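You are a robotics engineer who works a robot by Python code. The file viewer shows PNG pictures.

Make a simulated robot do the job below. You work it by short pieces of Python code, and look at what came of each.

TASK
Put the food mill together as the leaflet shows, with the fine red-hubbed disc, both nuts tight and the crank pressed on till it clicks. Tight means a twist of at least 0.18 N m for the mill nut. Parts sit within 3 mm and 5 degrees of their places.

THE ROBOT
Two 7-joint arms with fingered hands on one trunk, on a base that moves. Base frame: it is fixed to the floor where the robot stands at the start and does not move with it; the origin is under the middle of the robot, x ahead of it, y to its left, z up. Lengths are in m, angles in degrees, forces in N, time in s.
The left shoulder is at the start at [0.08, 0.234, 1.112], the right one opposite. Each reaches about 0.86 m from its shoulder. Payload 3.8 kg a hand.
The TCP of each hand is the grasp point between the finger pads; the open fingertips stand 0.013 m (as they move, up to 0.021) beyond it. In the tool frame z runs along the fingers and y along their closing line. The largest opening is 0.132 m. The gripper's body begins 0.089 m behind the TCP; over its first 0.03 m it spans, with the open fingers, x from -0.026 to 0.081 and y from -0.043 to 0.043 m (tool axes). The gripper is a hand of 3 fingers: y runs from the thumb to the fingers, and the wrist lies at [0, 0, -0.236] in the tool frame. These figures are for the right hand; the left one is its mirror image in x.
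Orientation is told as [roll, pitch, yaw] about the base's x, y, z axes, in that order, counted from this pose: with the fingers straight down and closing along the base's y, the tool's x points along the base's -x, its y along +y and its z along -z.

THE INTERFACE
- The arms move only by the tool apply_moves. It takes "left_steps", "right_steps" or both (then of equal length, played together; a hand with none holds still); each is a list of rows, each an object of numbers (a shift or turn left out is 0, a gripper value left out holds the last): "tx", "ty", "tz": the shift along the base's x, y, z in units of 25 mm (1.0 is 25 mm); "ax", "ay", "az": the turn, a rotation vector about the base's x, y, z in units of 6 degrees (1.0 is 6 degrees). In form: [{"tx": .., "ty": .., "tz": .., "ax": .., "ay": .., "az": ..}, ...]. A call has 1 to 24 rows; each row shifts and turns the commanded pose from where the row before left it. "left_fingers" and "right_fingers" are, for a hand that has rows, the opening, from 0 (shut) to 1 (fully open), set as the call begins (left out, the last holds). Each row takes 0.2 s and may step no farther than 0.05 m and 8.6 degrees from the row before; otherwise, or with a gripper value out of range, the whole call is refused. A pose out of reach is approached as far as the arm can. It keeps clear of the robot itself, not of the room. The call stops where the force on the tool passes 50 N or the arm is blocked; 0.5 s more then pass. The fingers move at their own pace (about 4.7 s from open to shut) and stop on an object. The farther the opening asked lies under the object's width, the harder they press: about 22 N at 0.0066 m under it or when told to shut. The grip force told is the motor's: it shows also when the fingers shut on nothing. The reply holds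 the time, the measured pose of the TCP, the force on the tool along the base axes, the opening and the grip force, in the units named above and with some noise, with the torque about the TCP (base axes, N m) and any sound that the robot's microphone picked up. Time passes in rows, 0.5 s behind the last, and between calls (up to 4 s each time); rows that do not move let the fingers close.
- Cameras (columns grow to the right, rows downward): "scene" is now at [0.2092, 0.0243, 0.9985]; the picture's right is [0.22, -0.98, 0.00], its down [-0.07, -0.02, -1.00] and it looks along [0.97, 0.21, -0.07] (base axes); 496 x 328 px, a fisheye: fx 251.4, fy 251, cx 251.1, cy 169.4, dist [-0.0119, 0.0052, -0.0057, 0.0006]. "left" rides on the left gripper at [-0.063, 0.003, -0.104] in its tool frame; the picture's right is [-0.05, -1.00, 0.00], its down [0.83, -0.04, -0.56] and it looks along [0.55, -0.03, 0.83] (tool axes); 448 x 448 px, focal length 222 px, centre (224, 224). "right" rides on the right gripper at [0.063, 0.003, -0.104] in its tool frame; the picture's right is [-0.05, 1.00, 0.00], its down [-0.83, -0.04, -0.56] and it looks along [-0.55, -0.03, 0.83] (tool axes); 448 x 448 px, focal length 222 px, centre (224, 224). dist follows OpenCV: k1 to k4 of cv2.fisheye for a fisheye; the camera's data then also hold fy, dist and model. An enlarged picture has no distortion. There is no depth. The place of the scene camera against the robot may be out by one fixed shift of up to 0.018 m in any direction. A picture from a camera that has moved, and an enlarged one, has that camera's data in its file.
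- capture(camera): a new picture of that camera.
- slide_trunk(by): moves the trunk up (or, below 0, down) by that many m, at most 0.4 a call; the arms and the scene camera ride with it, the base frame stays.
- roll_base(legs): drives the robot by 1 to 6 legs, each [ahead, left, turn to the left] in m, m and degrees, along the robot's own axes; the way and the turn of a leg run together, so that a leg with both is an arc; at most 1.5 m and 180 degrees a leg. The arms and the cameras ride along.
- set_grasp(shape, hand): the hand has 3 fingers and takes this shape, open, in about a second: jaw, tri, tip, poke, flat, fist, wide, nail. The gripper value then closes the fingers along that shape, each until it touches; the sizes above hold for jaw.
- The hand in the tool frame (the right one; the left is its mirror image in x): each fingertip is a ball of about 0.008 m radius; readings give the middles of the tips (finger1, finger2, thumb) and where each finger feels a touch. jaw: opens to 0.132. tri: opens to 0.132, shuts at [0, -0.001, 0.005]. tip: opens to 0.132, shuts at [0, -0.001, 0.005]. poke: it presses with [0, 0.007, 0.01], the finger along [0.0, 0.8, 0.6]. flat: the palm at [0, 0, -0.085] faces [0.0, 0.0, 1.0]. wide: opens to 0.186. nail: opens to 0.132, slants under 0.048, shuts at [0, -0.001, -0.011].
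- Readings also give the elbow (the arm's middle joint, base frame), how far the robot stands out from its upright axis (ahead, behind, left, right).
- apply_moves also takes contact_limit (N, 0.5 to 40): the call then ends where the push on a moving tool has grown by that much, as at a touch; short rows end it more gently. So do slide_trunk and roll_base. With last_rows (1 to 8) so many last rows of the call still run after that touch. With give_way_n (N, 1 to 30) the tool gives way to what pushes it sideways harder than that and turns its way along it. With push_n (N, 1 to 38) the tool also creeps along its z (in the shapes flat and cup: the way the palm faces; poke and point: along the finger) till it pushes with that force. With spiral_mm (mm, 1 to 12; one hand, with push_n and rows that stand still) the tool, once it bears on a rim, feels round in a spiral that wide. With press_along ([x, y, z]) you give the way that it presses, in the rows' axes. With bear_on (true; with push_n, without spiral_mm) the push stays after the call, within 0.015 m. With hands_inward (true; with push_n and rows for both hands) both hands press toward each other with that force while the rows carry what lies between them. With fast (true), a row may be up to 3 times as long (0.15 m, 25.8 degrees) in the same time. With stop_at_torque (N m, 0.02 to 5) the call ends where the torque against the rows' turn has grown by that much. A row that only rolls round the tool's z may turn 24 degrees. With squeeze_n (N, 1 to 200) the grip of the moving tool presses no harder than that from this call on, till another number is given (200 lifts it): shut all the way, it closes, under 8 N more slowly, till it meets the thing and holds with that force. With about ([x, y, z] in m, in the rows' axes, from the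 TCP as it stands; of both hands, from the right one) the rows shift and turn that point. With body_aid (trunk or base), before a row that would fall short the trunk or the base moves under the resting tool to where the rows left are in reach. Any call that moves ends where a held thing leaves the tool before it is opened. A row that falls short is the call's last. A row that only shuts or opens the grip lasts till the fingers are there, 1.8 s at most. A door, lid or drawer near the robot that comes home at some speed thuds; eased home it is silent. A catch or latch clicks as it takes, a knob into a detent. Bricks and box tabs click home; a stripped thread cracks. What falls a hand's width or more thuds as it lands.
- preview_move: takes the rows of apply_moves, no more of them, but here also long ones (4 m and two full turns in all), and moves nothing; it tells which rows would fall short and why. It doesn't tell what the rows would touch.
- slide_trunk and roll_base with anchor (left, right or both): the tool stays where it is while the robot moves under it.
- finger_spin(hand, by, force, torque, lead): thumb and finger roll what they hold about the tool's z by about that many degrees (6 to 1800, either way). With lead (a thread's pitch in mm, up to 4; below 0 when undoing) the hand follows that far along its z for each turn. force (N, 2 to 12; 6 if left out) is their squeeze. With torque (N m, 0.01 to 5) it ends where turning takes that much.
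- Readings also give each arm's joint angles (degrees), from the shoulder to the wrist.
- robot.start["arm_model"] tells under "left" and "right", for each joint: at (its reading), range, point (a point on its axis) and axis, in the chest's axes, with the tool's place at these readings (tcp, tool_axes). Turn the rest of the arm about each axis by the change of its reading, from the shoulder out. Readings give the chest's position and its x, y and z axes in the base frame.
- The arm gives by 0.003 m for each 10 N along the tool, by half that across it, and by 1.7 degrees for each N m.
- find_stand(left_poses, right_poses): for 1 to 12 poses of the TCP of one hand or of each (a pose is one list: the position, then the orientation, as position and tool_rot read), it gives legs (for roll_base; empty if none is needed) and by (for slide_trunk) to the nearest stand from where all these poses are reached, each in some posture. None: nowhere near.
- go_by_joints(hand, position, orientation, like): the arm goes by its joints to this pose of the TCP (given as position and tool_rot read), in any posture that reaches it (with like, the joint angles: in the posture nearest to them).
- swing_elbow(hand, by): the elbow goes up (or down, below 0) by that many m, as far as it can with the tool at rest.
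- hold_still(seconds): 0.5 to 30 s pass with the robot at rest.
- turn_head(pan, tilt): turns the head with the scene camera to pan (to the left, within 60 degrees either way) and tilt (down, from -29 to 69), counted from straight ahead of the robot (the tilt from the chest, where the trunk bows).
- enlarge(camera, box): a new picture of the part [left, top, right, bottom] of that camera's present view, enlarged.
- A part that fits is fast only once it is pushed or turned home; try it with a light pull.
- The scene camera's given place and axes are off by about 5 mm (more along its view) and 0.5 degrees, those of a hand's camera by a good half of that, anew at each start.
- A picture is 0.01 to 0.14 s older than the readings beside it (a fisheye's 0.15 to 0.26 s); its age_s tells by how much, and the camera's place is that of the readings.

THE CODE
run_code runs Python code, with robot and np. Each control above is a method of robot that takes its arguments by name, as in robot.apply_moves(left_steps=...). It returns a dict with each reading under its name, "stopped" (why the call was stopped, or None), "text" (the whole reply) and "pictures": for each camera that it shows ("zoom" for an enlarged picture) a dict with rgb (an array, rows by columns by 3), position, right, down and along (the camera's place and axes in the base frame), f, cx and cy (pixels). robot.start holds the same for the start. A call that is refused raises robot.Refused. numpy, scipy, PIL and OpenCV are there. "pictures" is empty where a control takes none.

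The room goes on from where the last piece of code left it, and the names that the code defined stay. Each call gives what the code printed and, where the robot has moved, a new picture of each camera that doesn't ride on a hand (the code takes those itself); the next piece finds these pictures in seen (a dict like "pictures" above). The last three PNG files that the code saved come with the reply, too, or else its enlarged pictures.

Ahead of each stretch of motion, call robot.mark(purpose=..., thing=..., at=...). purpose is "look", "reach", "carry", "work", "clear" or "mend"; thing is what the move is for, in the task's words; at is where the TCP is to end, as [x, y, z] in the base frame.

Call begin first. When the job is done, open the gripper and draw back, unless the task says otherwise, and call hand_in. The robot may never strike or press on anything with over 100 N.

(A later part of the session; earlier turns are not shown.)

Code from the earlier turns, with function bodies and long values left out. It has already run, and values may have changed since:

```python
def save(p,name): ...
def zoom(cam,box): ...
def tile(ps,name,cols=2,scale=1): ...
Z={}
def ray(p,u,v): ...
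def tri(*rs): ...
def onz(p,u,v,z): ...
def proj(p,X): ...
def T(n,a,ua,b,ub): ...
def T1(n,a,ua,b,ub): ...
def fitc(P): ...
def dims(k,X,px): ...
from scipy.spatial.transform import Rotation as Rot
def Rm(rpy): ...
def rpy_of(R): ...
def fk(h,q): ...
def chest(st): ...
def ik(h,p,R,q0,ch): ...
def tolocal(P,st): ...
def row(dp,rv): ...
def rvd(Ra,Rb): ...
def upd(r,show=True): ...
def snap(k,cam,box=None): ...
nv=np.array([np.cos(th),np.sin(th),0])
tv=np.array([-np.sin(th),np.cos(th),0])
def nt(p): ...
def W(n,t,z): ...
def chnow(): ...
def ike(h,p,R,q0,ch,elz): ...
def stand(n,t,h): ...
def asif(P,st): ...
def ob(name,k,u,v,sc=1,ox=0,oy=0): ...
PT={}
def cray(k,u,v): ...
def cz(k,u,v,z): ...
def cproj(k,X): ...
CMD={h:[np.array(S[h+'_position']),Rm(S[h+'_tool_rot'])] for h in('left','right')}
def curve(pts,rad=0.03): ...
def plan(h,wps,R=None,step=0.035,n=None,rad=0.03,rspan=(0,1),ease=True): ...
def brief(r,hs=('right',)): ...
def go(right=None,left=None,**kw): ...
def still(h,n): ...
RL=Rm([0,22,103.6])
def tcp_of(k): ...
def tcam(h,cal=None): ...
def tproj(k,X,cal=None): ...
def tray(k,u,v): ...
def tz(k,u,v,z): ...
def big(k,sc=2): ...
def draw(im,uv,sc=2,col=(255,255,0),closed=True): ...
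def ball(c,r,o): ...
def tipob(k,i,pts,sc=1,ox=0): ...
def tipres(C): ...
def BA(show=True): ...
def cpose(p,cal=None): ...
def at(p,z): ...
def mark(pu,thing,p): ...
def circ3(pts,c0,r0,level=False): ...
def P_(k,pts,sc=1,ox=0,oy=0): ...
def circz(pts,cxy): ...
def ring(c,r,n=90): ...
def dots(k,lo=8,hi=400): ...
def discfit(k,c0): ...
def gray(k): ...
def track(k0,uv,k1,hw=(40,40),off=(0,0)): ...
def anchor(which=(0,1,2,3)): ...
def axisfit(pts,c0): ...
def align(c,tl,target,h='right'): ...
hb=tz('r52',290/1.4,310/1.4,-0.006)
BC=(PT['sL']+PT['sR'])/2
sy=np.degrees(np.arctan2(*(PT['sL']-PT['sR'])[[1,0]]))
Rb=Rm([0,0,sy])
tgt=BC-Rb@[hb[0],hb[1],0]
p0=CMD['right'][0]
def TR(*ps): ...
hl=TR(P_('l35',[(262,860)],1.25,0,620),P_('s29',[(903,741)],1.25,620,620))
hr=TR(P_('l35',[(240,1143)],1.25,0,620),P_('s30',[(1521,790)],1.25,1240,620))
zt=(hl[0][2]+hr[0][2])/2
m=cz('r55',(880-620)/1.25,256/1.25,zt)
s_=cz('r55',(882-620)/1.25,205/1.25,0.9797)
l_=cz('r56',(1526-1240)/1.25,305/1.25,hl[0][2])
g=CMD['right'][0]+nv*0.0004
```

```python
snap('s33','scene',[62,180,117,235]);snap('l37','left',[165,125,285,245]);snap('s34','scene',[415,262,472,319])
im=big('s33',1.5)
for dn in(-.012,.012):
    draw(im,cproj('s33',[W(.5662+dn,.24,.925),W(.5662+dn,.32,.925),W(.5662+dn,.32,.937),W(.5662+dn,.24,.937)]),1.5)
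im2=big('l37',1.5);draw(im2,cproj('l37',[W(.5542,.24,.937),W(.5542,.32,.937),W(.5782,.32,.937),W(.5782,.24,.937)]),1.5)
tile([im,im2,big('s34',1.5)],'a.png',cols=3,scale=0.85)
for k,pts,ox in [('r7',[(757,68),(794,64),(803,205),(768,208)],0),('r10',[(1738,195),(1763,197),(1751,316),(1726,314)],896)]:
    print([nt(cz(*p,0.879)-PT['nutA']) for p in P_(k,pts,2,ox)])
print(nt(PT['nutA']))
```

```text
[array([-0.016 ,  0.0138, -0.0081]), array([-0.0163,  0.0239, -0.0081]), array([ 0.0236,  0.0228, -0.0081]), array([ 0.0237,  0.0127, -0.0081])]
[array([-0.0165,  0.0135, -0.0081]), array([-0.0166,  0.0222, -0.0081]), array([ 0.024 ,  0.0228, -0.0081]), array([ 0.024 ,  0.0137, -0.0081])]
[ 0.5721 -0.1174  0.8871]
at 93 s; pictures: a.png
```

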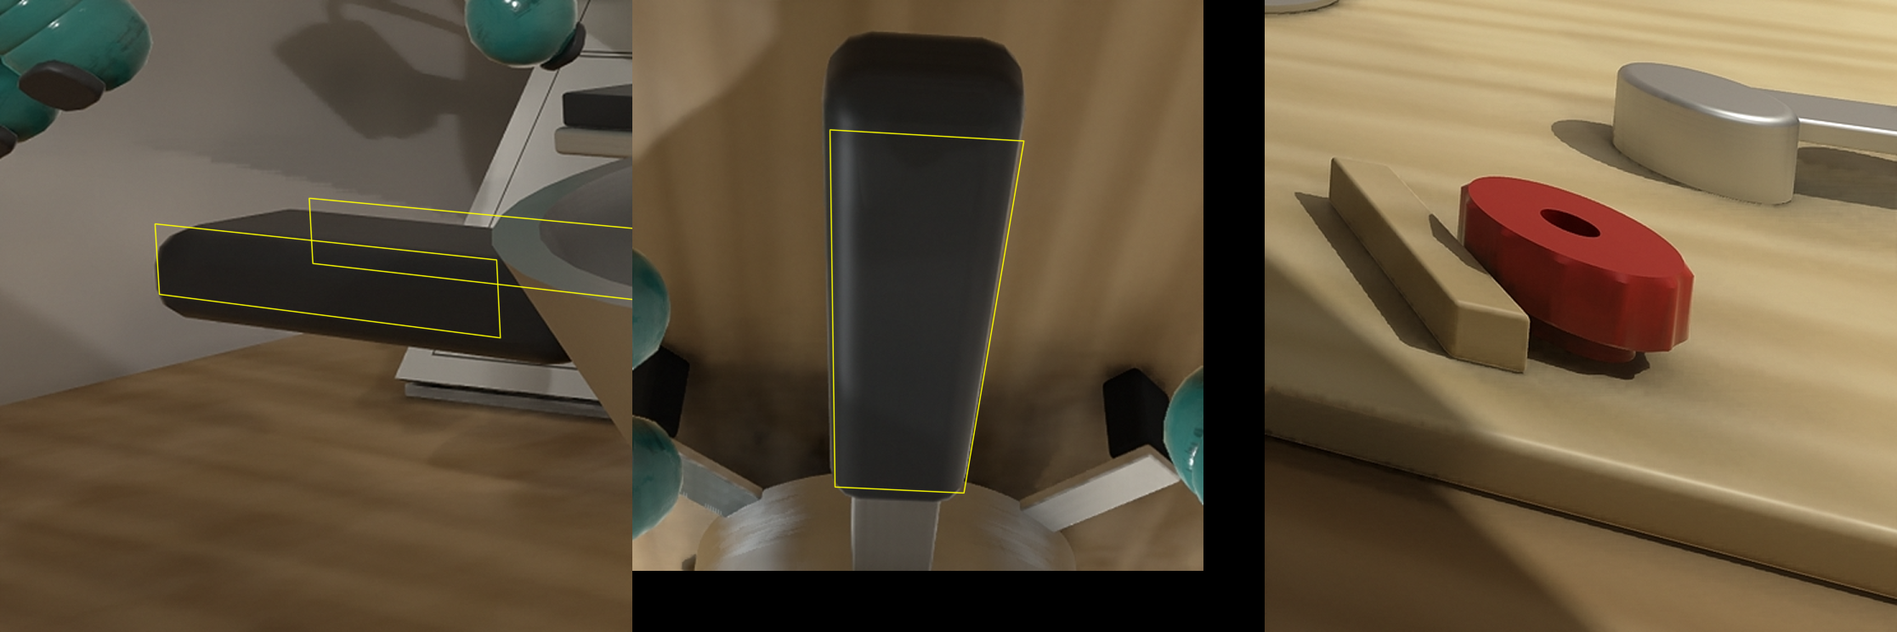

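```python
CMD['right']=[at(g,0.9597),Rb]
mark('clear','bar',at(g,1.01))
r=go(right=still('right',1),right_fingers=0.3)
r=go(right=plan('right',[at(g,1.015)],n=3))
Rr=Rm([0,0,121.6]);gn=PT['nutA']-Rr[:,1]*0.0013-tv*0.002
mark('reach','mill nut',at(gn,0.888))
r=upd(robot.set_grasp(shape='tip',hand='right'),False);brief(r)
HG=W(0.5662,0.303,0.9275)-RL[:,2]*0.0045+RL[:,1]*0.0006
CMD['left'][0]+=np.array([0.001,0.0005,-0.0005])
pr=plan('right',[W(0.57,-0.08,1.02),at(gn,0.98),at(gn,0.915)],Rr,step=0.04,rad=0.04)
pl=plan('left',[HG],n=len(pr[0]))
r=go(right=pr,left=pl,right_fingers=0.22,left_fingers=0.3)
snap('r58','right',[150,110,300,260]);snap('l38','left',[150,140,300,290]);snap('s35','scene',[40,170,117,247]);snap('s36','scene',[405,215,496,319])
tile([Z[k] for k in['r58','l38','s35','s36']],'a.png',cols=2,scale=1.2)
```

```text
right pos [0.5234, 0.2402, 0.9594] nt [0.5652 0.1104 0.9594] rot [-0.1, 0.0, 103.7] F [0.3, -0.3, -0.5] T [0.01, 0.01, -0.01] w 0.0384 gf 0.0
  tips [[0.0117, 0.0275, -0.011], [-0.0121, 0.0262, -0.011], [0.0, -0.0295, -0.0123]] q [125.4, 22.7, -74.0, 87.7, 101.7, -91.4, -79.6] elbow [ 0.591 -0.186  1.18 ] meas-cmd [ 0.7  0.  -0.3]
t: 94.0 | left_mean force: [-0.24, -0.11, -0.24] | right_mean force: [0.05, 0.09, 0.05] | right joints allow a turn about the tool's z of: [280.0, -90.0] | chest position: [0.2194, -0.008, 1.1019] | stops so far: 1
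right pos [0.522, 0.2427, 1.0151] nt [0.5644 0.1132 1.0151] rot [-0.1, 0.0, 103.7] F [0.3, 0.3, -0.2] T [0.01, 0.05, 0.02] w 0.0383 gf 0.0
  tips [[0.0117, 0.0275, -0.011], [-0.0121, 0.0262, -0.011], [0.0, -0.0295, -0.0123]] q [129.6, 23.0, -69.9, 84.1, 105.4, -96.7, -81.1] elbow [ 0.585 -0.184  1.21 ] meas-cmd [-0.7  2.5  0.1]
t: 95.0 | right joints allow a turn about the tool's z of: [280.0, -90.0] | chest position: [0.2193, -0.0079, 1.1019] | stops so far: 1
right pos [0.5221, 0.2427, 1.0147] nt [0.5645 0.1131 1.0147] rot [-0.1, 0.0, 103.7] F [0.2, 0.4, 0.4] T [-0.01, 0.0, -0.02] w 0.1246 gf 0.0
  tips [[0.0123, 0.0699, 0.007], [-0.0131, 0.0702, 0.0061], [-0.0001, -0.0726, 0.0046]] q [129.6, 23.0, -70.0, 84.1, 105.4, -96.7, -81.1] elbow [ 0.583 -0.181  1.209] meas-cmd [-0.6  2.5 -0.3]
t: 95.9 | chest position: [0.2194, -0.008, 1.1019] | stops so far: 1
right pos [0.5861, 0.0192, 0.9142] nt [ 0.5742 -0.1192  0.9142] rot [0.0, 0.4, 121.7] F [0.1, -0.9, 0.2] T [-0.02, 0.01, 0.02] w 0.0288 gf 0.1
  tips [[0.0118, 0.0187, 0.0048], [-0.0117, 0.0185, 0.0056], [0.0002, -0.022, 0.0022]] q [107.3, 61.1, -68.9, 126.4, 97.4, -90.7, -100.5] elbow [ 0.583 -0.419  1.144] meas-cmd [ 0.8  0.1 -0.8]
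left pos [0.4781, 0.4286, 0.9313] nt [0.5655 0.3042 0.9313] rot [-0.1, 22.1, 103.7] F [0.6, -0.5, -0.6] T [0.01, 0.0, 0.02] w 0.0387 gf 0.1
  tips [[-0.0123, 0.0273, 0.0054], [0.0121, 0.0275, 0.0062], [0.0, -0.0296, 0.0037]] q [94.2, 100.4, -70.4, 109.9, -57.6, 74.6, 20.7] elbow [0.282 0.491 1.179] meas-cmd [ 0.  -0.5 -0.4]
t: 98.4 | left joints allow a turn about the tool's z of: [190.0, -150.0] | right joints allow a turn about the tool's z of: [270.0, -70.0] | chest position: [0.2192, -0.0081, 1.1024] | stops so far: 1
at 98 s; pictures: scene, a.png
```

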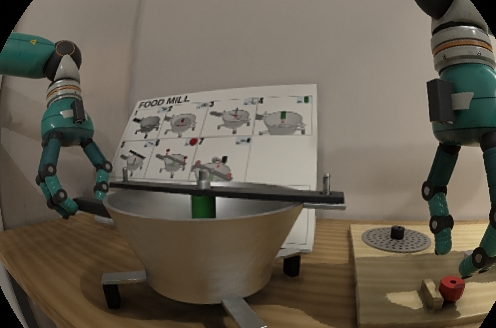

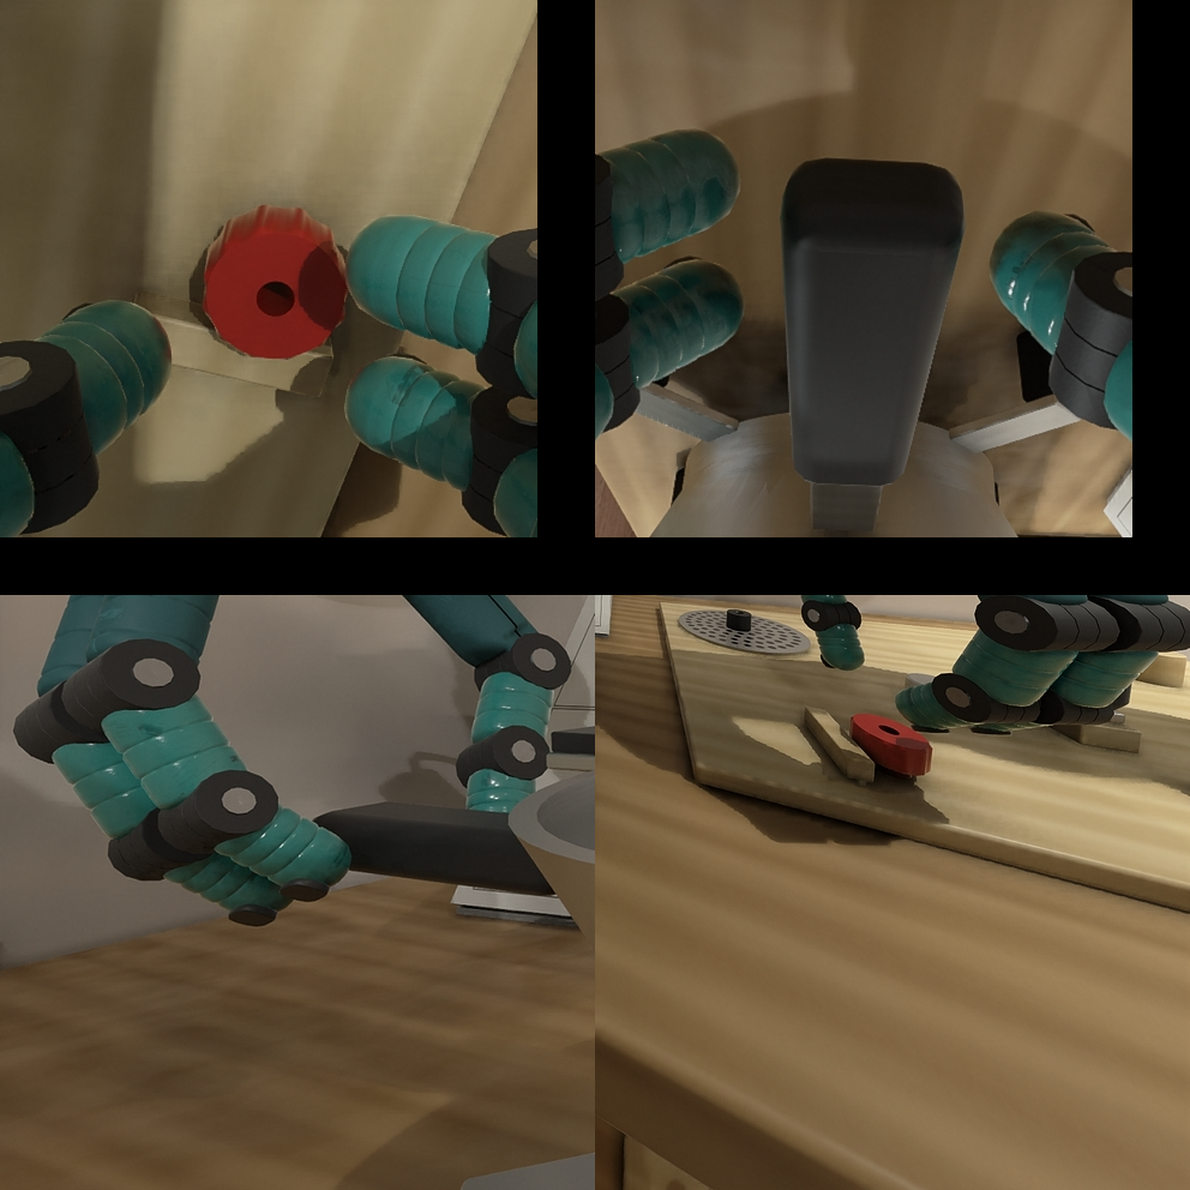

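```python
zn=0.9145-PT['nutA'][2]
e=tz('r58',275/1.2,298/1.2,zn);print('nut',e,'dia',np.linalg.norm(tz('r58',204/1.2,298/1.2,zn)-tz('r58',346/1.2,298/1.2,zn)))
print('strip',[tz('r58',u/1.2,v/1.2,zn+0.008) for u,v in [(332,356),(323,397),(140,312)]])
print('handle',[tz('l38',(u-595.2)/1.2,v/1.2,0.003) for u,v in [(783,270),(955,275)]])
```

```text
nut [-0.0028  0.0012  0.0274] dia 0.024785730094842043
strip [array([-0.0197,  0.0117,  0.0354]), array([-0.0291,  0.0098,  0.0354]), array([-0.0083, -0.0242,  0.0354])]
handle [array([0.0008, 0.0123, 0.003 ]), array([ 0.0002, -0.0151,  0.003 ])]
at 98 s; pictures: none, as the robot has not moved
```

```python
gn=CMD['right'][0]+Rr@[e[0]+0.002,e[1]-0.0,0]
r=go(right=plan('right',[at(gn,0.899)],n=3),right_fingers=0.245)
r=go(right=plan('right',[at(gn,0.887)],n=4,ease=False),contact_limit=2)
snap('r59','right',[150,140,300,290])
if not r['stopped']:
    r=go(right=still('right',7),left=still('left',7),right_fingers=0.0,left_fingers=0.0,squeeze_n=4.5)
snap('r60','right',[150,140,300,290]);snap('s37','scene',[420,250,485,315]);snap('l39','left',[150,140,300,290])
tile([Z[k] for k in['r59','r60','s37','l39']],'a.png',cols=2,scale=1.2)
```

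```text
right pos [0.5832, 0.0191, 0.8976] nt [ 0.5713 -0.1186  0.8976] rot [0.0, 0.3, 121.8] F [0.9, 0.3, -0.2] T [-0.02, 0.0, -0.03] w 0.0322 gf 0.0
  tips [[0.0123, 0.0241, 0.0049], [-0.0118, 0.0232, 0.0049], [0.0001, -0.0257, 0.0039]] q [105.5, 60.5, -69.9, 127.1, 94.9, -89.6, -99.9] elbow [ 0.582 -0.413  1.133] meas-cmd [-0.6 -0.1 -1.4]
t: 99.3 | right joints allow a turn about the tool's z of: [270.0, -70.0] | chest position: [0.2193, -0.008, 1.1024] | stops so far: 1
right pos [0.584, 0.0193, 0.8889] nt [ 0.5722 -0.1186  0.8889] rot [-0.1, 0.4, 121.7] F [-0.2, -2.3, 1.1] T [0.02, -0.05, 0.0] w 0.031 gf 0.1
  tips [[0.0123, 0.0241, 0.0049], [-0.0118, 0.0232, 0.0049], [0.0001, -0.0257, 0.0039]] q [104.5, 60.3, -70.5, 127.3, 93.4, -89.0, -99.8] elbow [ 0.585 -0.416  1.129] meas-cmd [0. 0. 0.]
t: 100.9 | right_touch: [-, -, [-0.007, -0.027, 0.0091]] | right joints allow a turn about the tool's z of: [270.0, -70.0] | chest position: [0.2192, -0.0082, 1.1024] | stops so far: 1 | stopped in row 4 (right hand): the force on the tool changed by as much as was asked; the commanded pose now lies on the row's line, as far along as the tool got
at 101 s; pictures: scene, a.png
```

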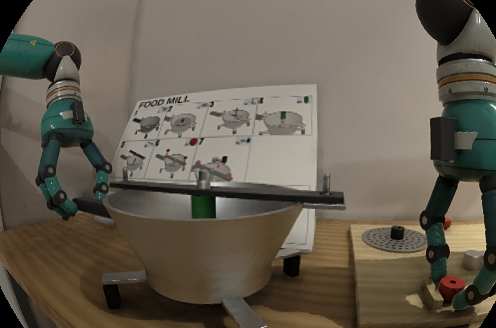

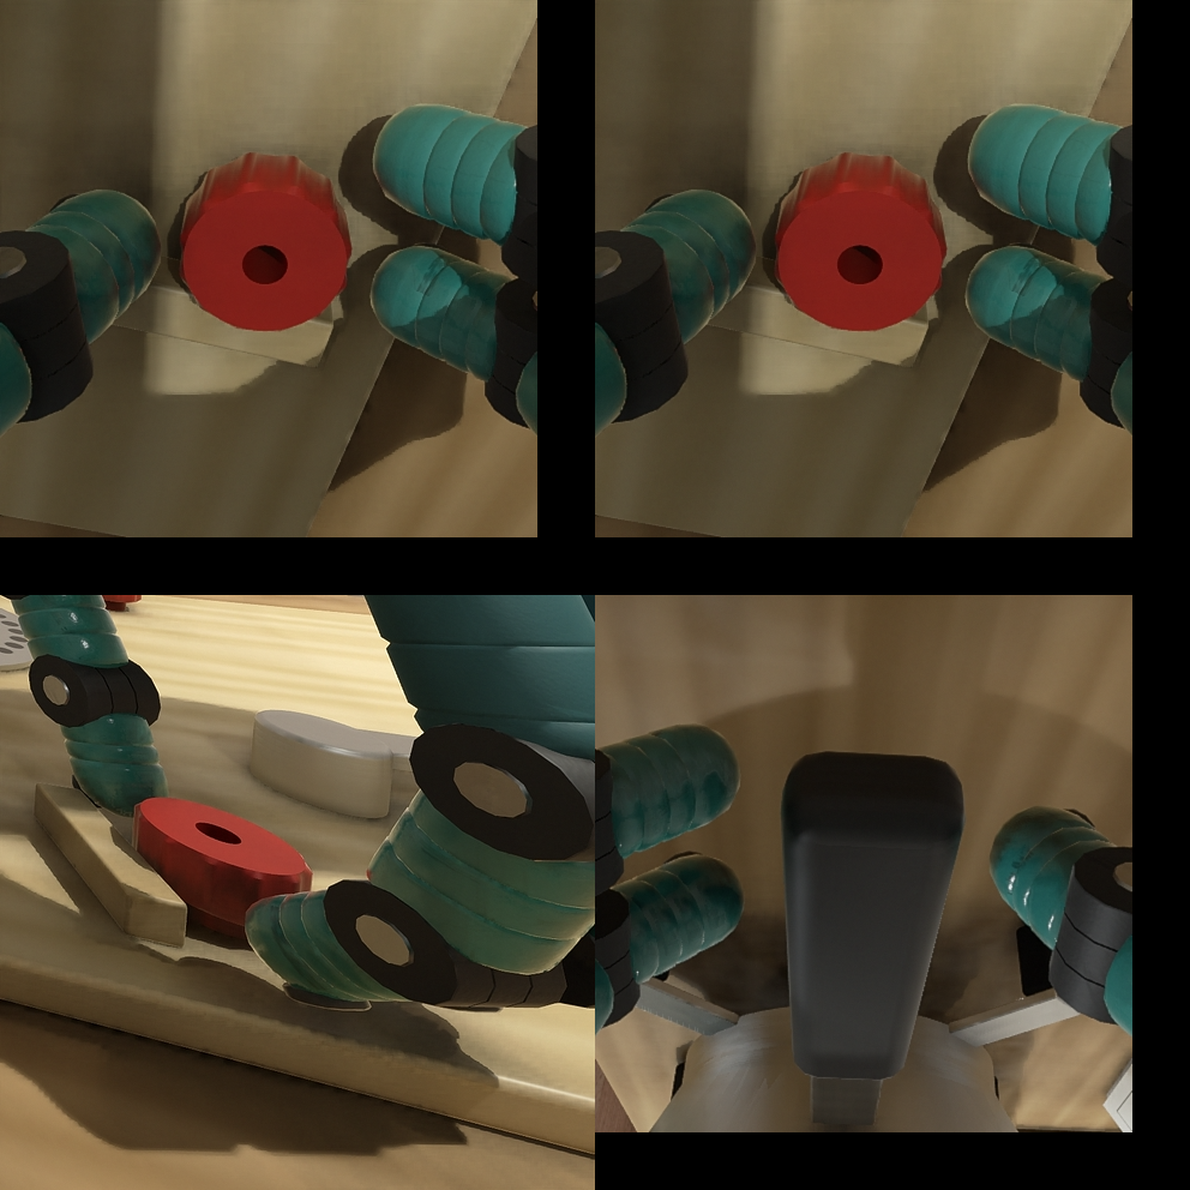

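```python
print(tz('r59',265/1.2,264/1.2,0.001))
CMD['right']=[at(gn,0.8885),Rr]
rows,end=plan('right',[at(gn,0.8877)+Rr[:,0]*0.0008],n=2,ease=False)
r=go(right=(rows+still('right',6)[0],end),left=still('left',8),right_fingers=0.0,left_fingers=0.0,squeeze_n=4.5)
snap('r60','right',[150,140,300,290]);snap('s37','scene',[420,250,485,315]);snap('l39','left',[150,140,300,290])
tile([Z[k] for k in['r60','s37','l39']],'a.png',cols=3,scale=1.2)
```

```text
[-0.0018 -0.0005  0.001 ]
right pos [0.5842, 0.0177, 0.8887] nt [ 0.572  -0.1202  0.8887] rot [-0.1, 0.4, 121.7] F [0.6, -0.2, 0.7] T [-0.02, 0.02, -0.01] w 0.017 gf 4.5
  tips [[0.012, 0.0161, 0.0049], [-0.012, 0.0188, 0.0059], [0.0009, -0.0178, 0.0043]] q [104.4, 60.5, -70.5, 127.3, 93.4, -89.0, -100.0] elbow [ 0.585 -0.418  1.133] meas-cmd [ 0.  -0.8  1. ]
left pos [0.4782, 0.4285, 0.9313] nt [0.5656 0.304  0.9313] rot [-0.1, 22.1, 103.7] F [-0.6, 0.2, -0.2] T [0.0, 0.03, -0.06] w 0.0227 gf 4.2
  tips [[-0.0114, 0.0183, 0.005], [0.0125, 0.0191, 0.0046], [0.0001, -0.02, 0.004]] q [94.2, 100.4, -70.4, 109.9, -57.6, 74.6, 20.7] elbow [0.282 0.491 1.179] meas-cmd [ 0.1 -0.6 -0.4]
t: 103.4 | left_mean force: [0.04, -0.76, 0.2] | left_touch: [[-0.0112, 0.0137, 0.0051], [0.0111, 0.0131, 0.0053], [-0.0002, -0.0125, 0.0042]] | right_mean force: [0.16, 0.09, 0.09] | right_touch: [[0.0081, 0.0112, 0.0052], [-0.0089, 0.0121, 0.006], [0.0018, -0.0118, 0.0045]] | left joints allow a turn about the tool's z of: [190.0, -150.0] | right joints allow a turn about the tool's z of: [270.0, -70.0] | chest position: [0.2193, -0.008, 1.1024] | stops so far: 1
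at 103 s; pictures: scene, a.png
```

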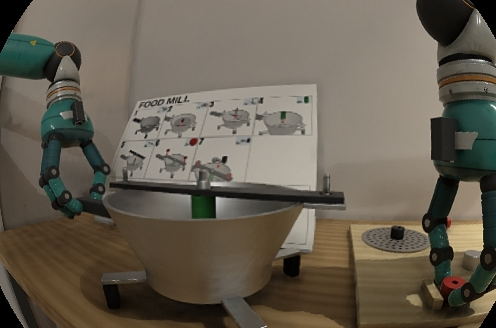

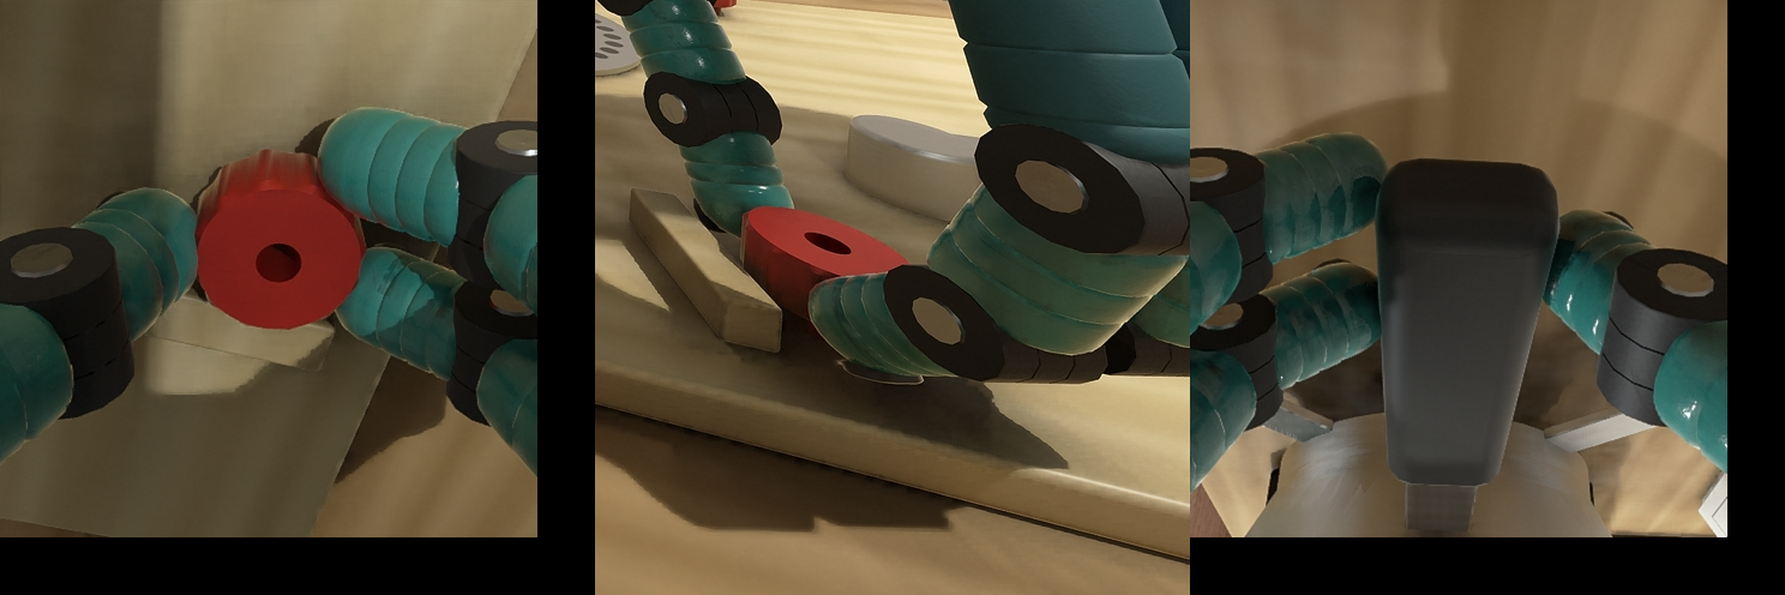

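```python
en=tz('r60',278/1.2,262/1.2,0.001);print(en)
Rb=Rm([0,0,150]);tgt=PT['sR']-Rb@[en[0],en[1],0]
mark('carry','mill nut',at(tgt,0.995))
p0=CMD['right'][0]
r=go(right=plan('right',[at(p0,0.93),W(0.568,-0.05,1.012),at(tgt,1.014),at(tgt,1.002)],Rb,rad=0.03,n=18,rspan=(0.2,0.95)))
snap('r61','right',[150,140,300,290]);snap('s38','scene',[290,125,365,200]);snap('l40','left',[180,335,255,410]);snap('l41','left')
tile([Z[k] for k in['r61','s38','l40','l41']],'a.png',cols=2,scale=1.3)
```

```text
[-0.0015  0.0014  0.001 ]
right pos [0.5514, 0.1417, 1.0037] nt [0.5693 0.0081 1.0037] rot [-0.1, 0.1, 150.2] F [0.0, -0.4, 0.2] T [-0.02, 0.0, -0.01] w 0.0173 gf 4.5
  tips [[0.012, 0.0161, 0.0049], [-0.0117, 0.0179, 0.0052], [0.0009, -0.0178, 0.0043]] q [120.4, 39.4, -64.0, 105.5, 104.1, -99.6, -123.7] elbow [ 0.606 -0.283  1.182] meas-cmd [-0.1  2.   1.7]
t: 107.5 | left_touch: [[-0.0105, 0.0132, 0.0046], [0.0124, 0.0136, 0.0048], [0.0002, -0.0124, 0.004]] | right_touch: [[0.0074, 0.0101, 0.005], [-0.0085, 0.012, 0.0047], [0.001, -0.0116, 0.0037]] | right joints allow a turn about the tool's z of: [320.0, -50.0] | chest position: [0.2195, -0.0079, 1.1018] | stops so far: 1
at 107 s; pictures: scene, a.png
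```

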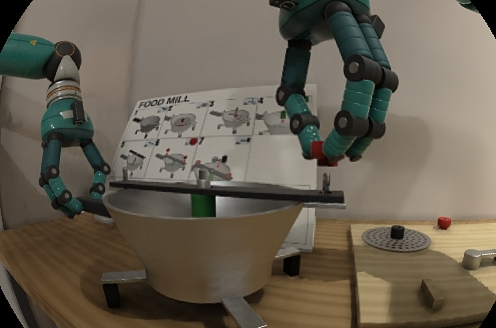

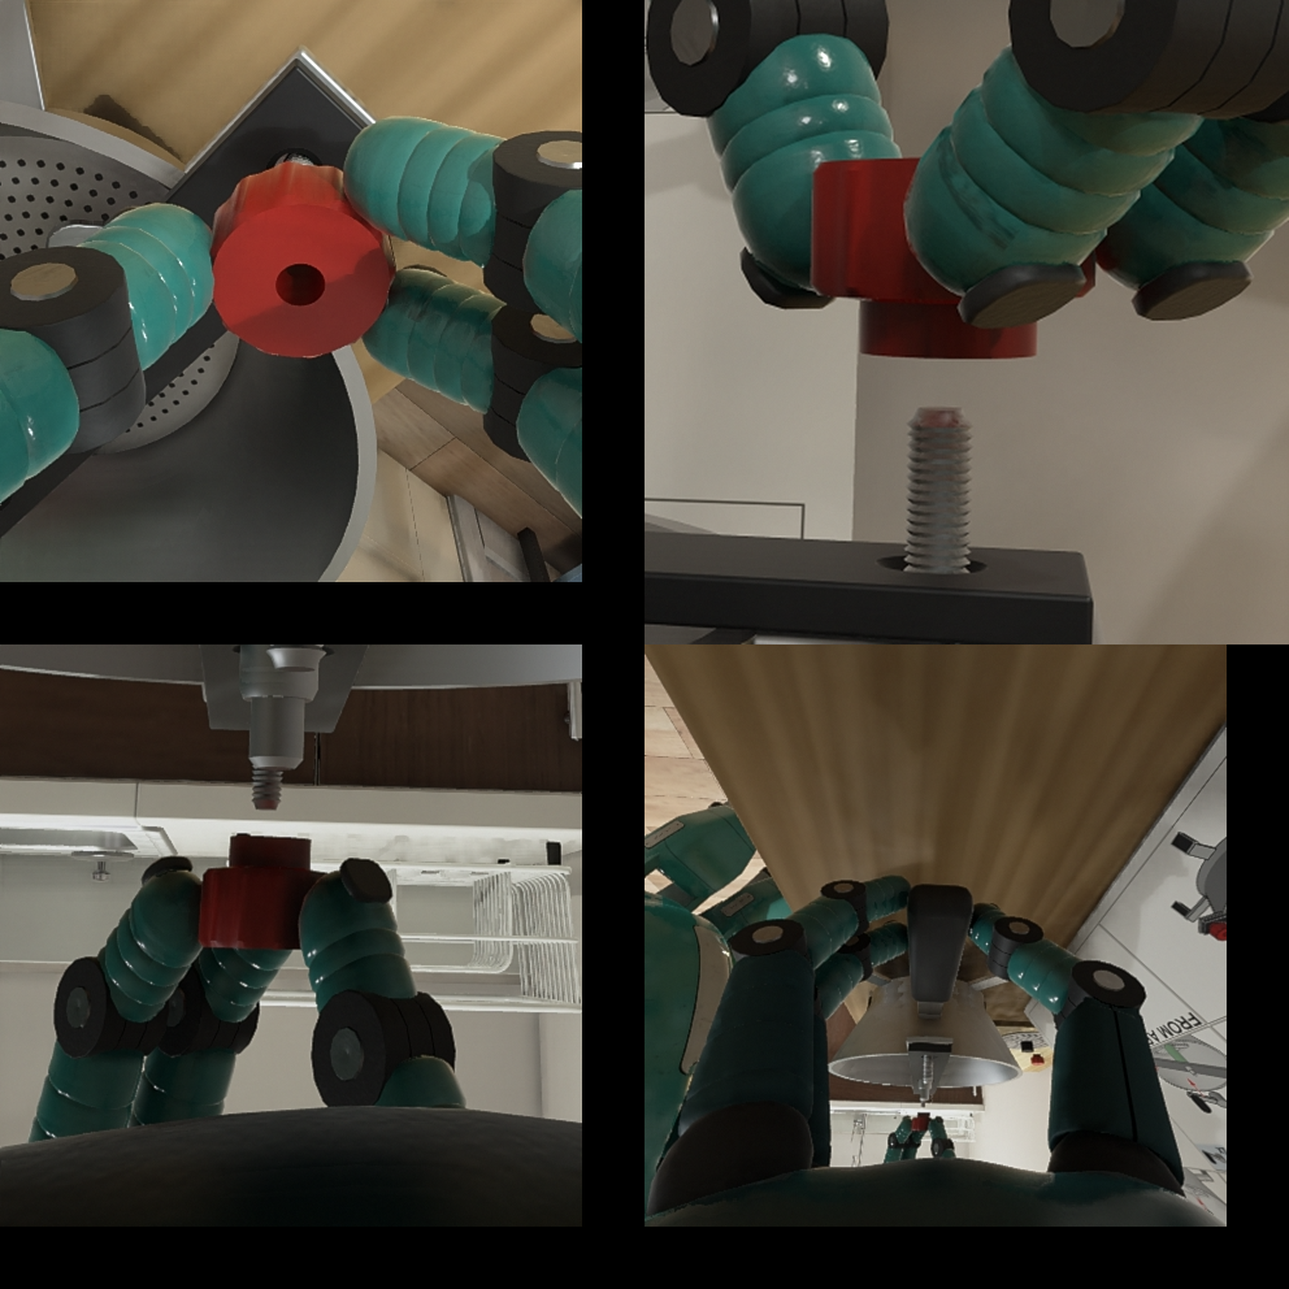

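```python
st_=TR(P_('s38',[(939.5,409)],1.3,644.8),P_('l40',[(266,808)],1.3,0,644.8))
nb=TR(P_('s38',[(948,356)],1.3,644.8),P_('l40',[(270.5,836)],1.3,0,644.8))
d=nb[0]-st_[0];print(st_,nb,nt(d)*1000)
g=CMD['right'][0]-d*[1,1,0];z0=CMD['right'][0][2]-d[2];print('level with tip at',z0)
r=go(right=plan('right',[at(g,z0+0.002),at(g,z0-0.005)],n=8,ease=False,rad=0.001),contact_limit=1.5)
snap('r62','right',[150,140,300,290]);snap('s39','scene',[290,125,365,200]);snap('l42','left',[180,335,255,410])
tile([Z[k] for k in['r62','s39','l42']],'a.png',cols=3,scale=1.25)
```

```text
(array([0.5497, 0.139 , 0.9785]), [0.1, 0.1]) (array([0.5509, 0.1387, 0.9834]), [0.0, 0.0]) [ 1.1251 -0.6179  4.8391]
level with tip at 0.9971609026120914
right pos [0.5507, 0.1409, 0.9923] nt [0.5684 0.0075 0.9923] rot [-0.1, 0.1, 150.2] F [-0.7, 0.6, -0.8] T [0.04, -0.04, 0.01] w 0.0173 gf 4.9
  tips [[0.012, 0.0161, 0.0049], [-0.0117, 0.0179, 0.0052], [0.0009, -0.0178, 0.0043]] q [119.3, 39.1, -64.6, 106.3, 103.0, -98.8, -123.2] elbow [ 0.605 -0.287  1.175] meas-cmd [0.4 0.9 0.1]
t: 109.4 | left_touch: [[-0.0117, 0.0129, 0.0053], [0.0117, 0.0129, 0.0055], [0.0001, -0.0137, 0.0043]] | right_touch: [[0.0077, 0.0099, 0.0047], [-0.0096, 0.0116, 0.0046], [0.0008, -0.0109, 0.0038]] | right joints allow a turn about the tool's z of: [320.0, -50.0] | chest position: [0.2195, -0.008, 1.1018] | stops so far: 1
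at 109 s; pictures: scene, a.png
```

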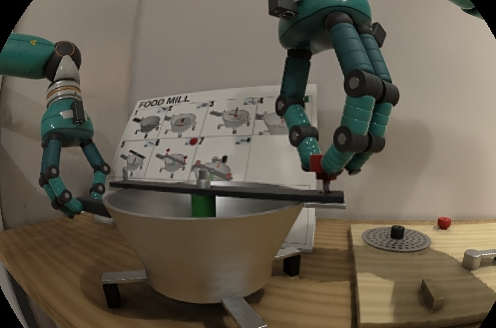

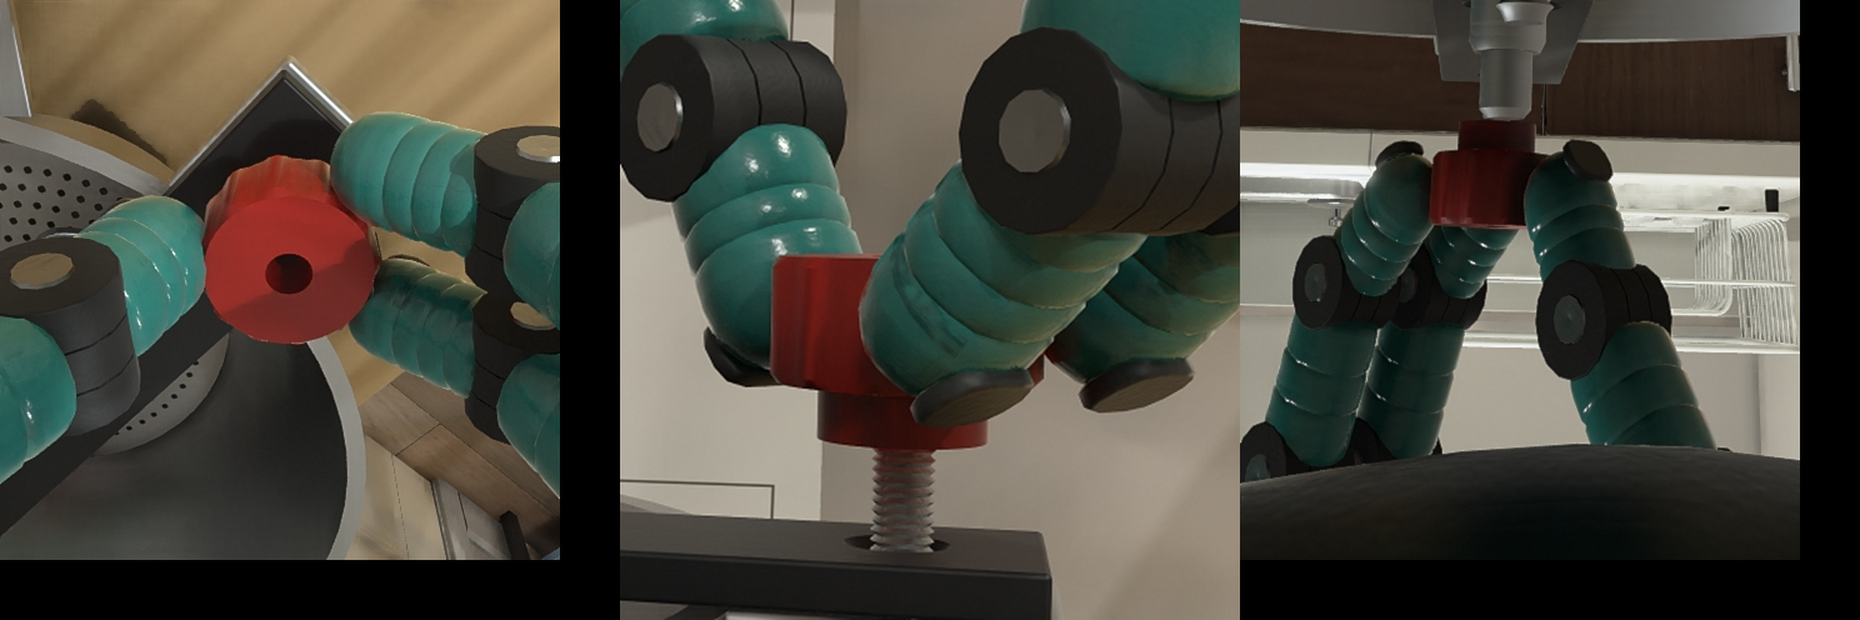

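```python
r=go(right=plan('right',[at(g,z0-0.015)],n=10,ease=False),contact_limit=1.5)
snap('r63','right',[150,140,300,290]);snap('s40','scene',[290,140,365,215])
tile([Z[k] for k in['r63','s40']],'a.png',cols=2,scale=1.5)
```

```text
right pos [0.5502, 0.1416, 0.987] nt [0.5681 0.0083 0.987 ] rot [-0.1, 0.1, 150.2] F [0.7, 0.1, -1.5] T [-0.02, -0.03, -0.02] w 0.0173 gf 4.6
  tips [[0.012, 0.0161, 0.0049], [-0.0117, 0.0179, 0.0052], [0.0009, -0.0178, 0.0043]] q [119.5, 39.5, -65.9, 106.7, 103.1, -97.6, -123.3] elbow [ 0.603 -0.286  1.177] meas-cmd [0. 0. 0.]
t: 111.2 | left_touch: [[-0.011, 0.013, 0.0052], [0.012, 0.0132, 0.005], [0.0004, -0.0128, 0.0042]] | right_touch: [[0.0084, 0.01, 0.0054], [-0.009, 0.0127, 0.0048], [0.0009, -0.0114, 0.0041]] | right joints allow a turn about the tool's z of: [330.0, -50.0] | chest position: [0.2194, -0.008, 1.1024] | stops so far: 1 | stopped in row 6 (right hand): the force on the tool changed by as much as was asked; the commanded pose now lies on the row's line, as far along as the tool got
at 111 s; pictures: scene, a.png
```

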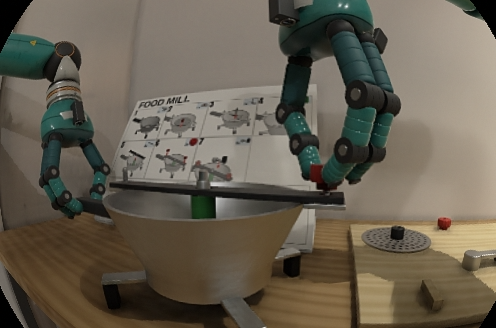

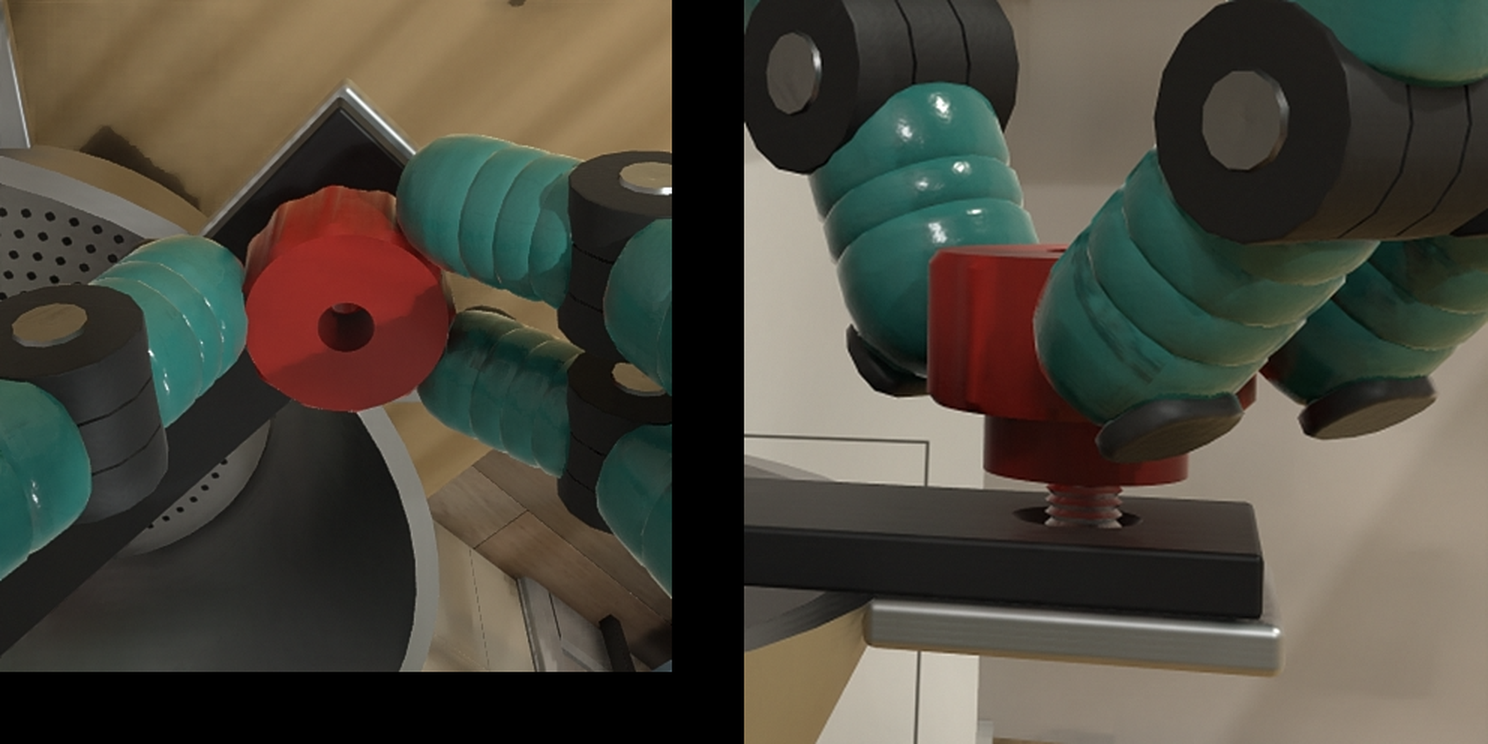

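```python
CMD['right']=[at(g,0.9868),Rb]
off=Rb@[en[0],en[1],0];AX=CMD['right'][0]+off;print('axis',AX)
def spin(deg,n,dz=0,about=None):
    p,Ra=CMD['right'];dR=Rot.from_euler('z',deg,degrees=True).as_matrix();o=np.zeros(3) if about is None else np.array(about)
    return [row([0,0,dz/n],[0,0,deg/n])]*n,[p+o-dR@o+[0,0,dz],dR@Ra]
mark('work','mill nut',at(AX,0.983))
r=go(right=spin(-300,20,-0.001,off),about=[float(x) for x in off],fast=True,stop_at_torque=0.12)
snap('r64','right',[150,140,300,290]);snap('s41','scene',[290,140,365,215]);snap('l43','left',[180,325,255,400])
tile([Z[k] for k in['r64','s41','l43']],'a.png',cols=3,scale=1.25)
```

```text
axis [0.5483 0.1396 0.9868]
right pos [0.5494, 0.1414, 0.9855] nt [0.5672 0.0082 0.9855] rot [-0.2, -0.1, -149.9] F [-0.7, 0.2, 0.2] T [0.0, -0.02, 0.04] w 0.018 gf 2.7
  tips [[0.012, 0.0161, 0.0049], [-0.0117, 0.0179, 0.0052], [0.0009, -0.0178, 0.0043]] q [145.8, 42.8, -98.8, 106.8, 121.8, -71.6, 166.1] elbow [ 0.556 -0.281  1.302] meas-cmd [ 0.5 -0.1 -0.3]
t: 115.5 | left_touch: [[-0.0108, 0.0133, 0.0055], [0.0114, 0.013, 0.0043], [-0.0004, -0.0131, 0.0046]] | right_touch: [[0.007, 0.0105, 0.0043], [-0.009, 0.0114, 0.0049], [0.0007, -0.0117, 0.0037]] | right joints allow a turn about the tool's z of: [30.0, -350.0] | chest position: [0.2193, -0.0079, 1.1021] | stops so far: 1
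at 115 s; pictures: scene, a.png
```

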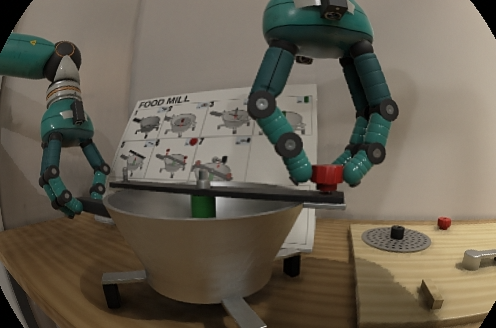

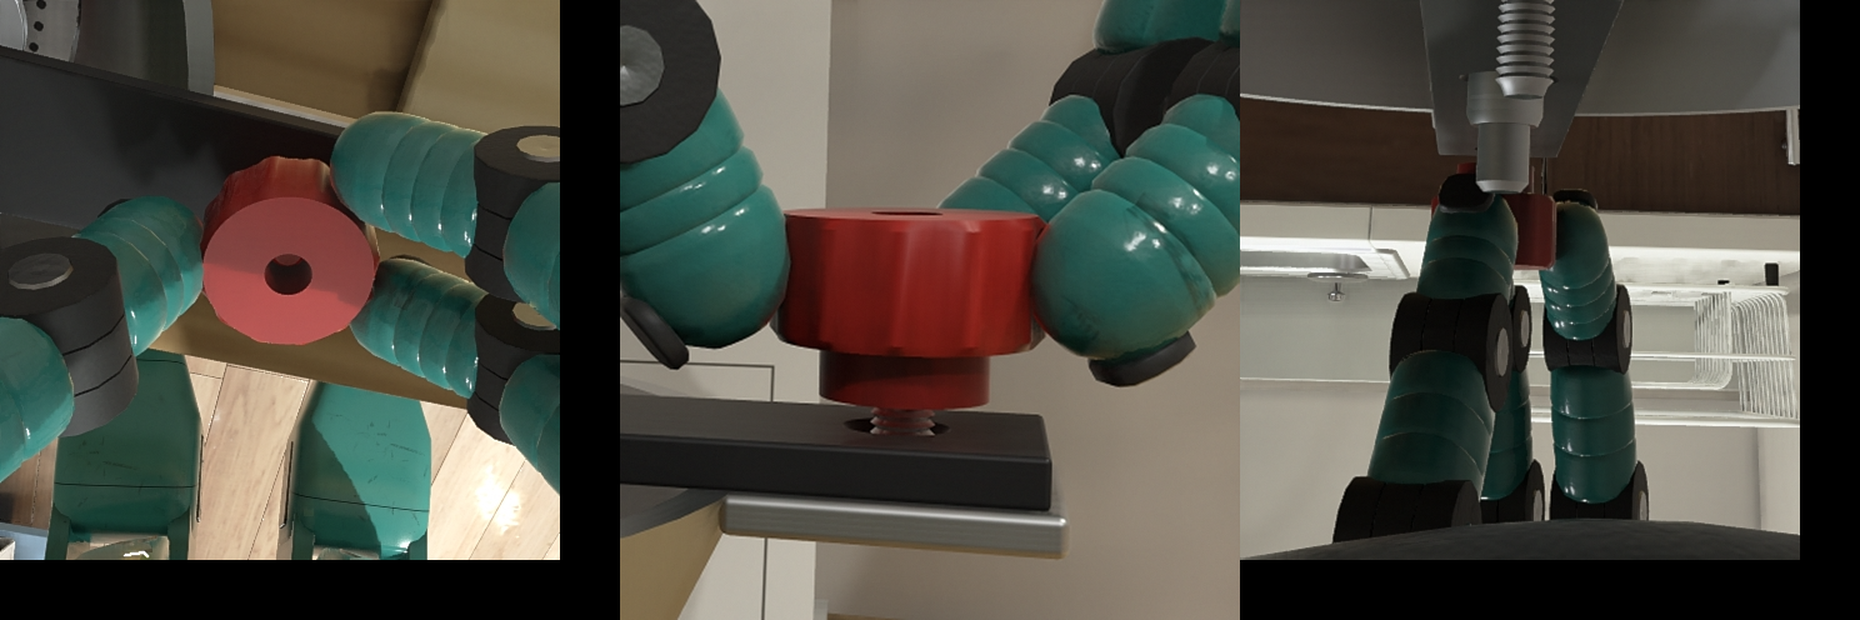

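```python
en=tz('r64',288/1.25,274/1.25,0.001);AX=CMD['right'][0]+CMD['right'][1]@[en[0],en[1],0];print(en,AX)
ZR=row(np.zeros(3),np.zeros(3))
def back(deg,to=None):
    n=int(np.ceil(deg/23.5));rows,end=spin(deg,n);rows=[dict(x) for x in rows]
    if to is not None:
        d=np.array(to)-CMD['right'][0];end[0]=np.array(to)
        for i in(0,1): rows[i]=row(d/2,[0,0,deg/n])
    return go(right=([ZR]+rows,end),right_fingers=0.235,fast=True)
def stroke(deg,n,sq=8,tq=0.12,fast=True):
    rows,end=spin(-deg,n,-deg/360*0.001)
    return go(right=([ZR]+rows,end),right_fingers=0.0,squeeze_n=sq,fast=fast,stop_at_torque=tq)
r=back(320,AX-[0,0,0.0005])
snap('r65','right',[150,140,300,290])
if not r['stopped']: r=stroke(300,16)
snap('r66','right',[150,140,300,290]);snap('s42','scene',[290,140,365,215])
tile([Z[k] for k in['r65','r66','s42']],'a.png',cols=3,scale=1.25)
```

```text
[-0.0017  0.0012  0.001 ] [0.548  0.1397 0.9858]
right pos [0.5481, 0.1408, 0.9858] nt [0.5658 0.008  0.9858] rot [-0.1, -0.1, 170.1] F [0.3, -0.4, 0.6] T [0.01, 0.01, 0.0] w 0.0295 gf 0.1
  tips [[0.0117, 0.0234, 0.0054], [-0.0116, 0.024, 0.0063], [-0.0004, -0.0247, 0.0038]] q [118.3, 38.9, -64.5, 107.0, 102.4, -98.6, -142.7] elbow [ 0.607 -0.283  1.171] meas-cmd [0.1 1.1 0.5]
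t: 119.8 | left_touch: [[-0.0112, 0.0124, 0.005], [0.0112, 0.0129, 0.0053], [0.0004, -0.0125, 0.004]] | right joints allow a turn about the tool's z of: [340.0, -30.0] | chest position: [0.2193, -0.008, 1.1022] | stops so far: 1
right pos [0.5476, 0.1411, 0.9849] nt [0.5654 0.0084 0.9849] rot [-0.3, 0.2, -129.9] F [-1.5, 2.3, 2.9] T [0.02, -0.01, 0.01] w 0.017 gf 8.0
  tips [[0.0118, 0.0165, 0.0058], [-0.0119, 0.0161, 0.0046], [-0.0004, -0.0185, 0.0036]] q [143.2, 43.3, -95.7, 107.5, 119.3, -73.4, 148.1] elbow [ 0.563 -0.283  1.291] meas-cmd [-0.4  1.4  0.4]
t: 124.4 | left_touch: [[-0.0111, 0.0126, 0.0047], [0.0121, 0.0126, 0.005], [-0.0001, -0.0127, 0.0037]] | right_touch: [[0.0078, 0.0114, 0.0054], [-0.0081, 0.0118, 0.0045], [-0.0007, -0.0124, 0.0038]] | right joints allow a turn about the tool's z of: [40.0, -330.0] | chest position: [0.2191, -0.0077, 1.1022] | stops so far: 1
at 124 s; pictures: scene, a.png
```

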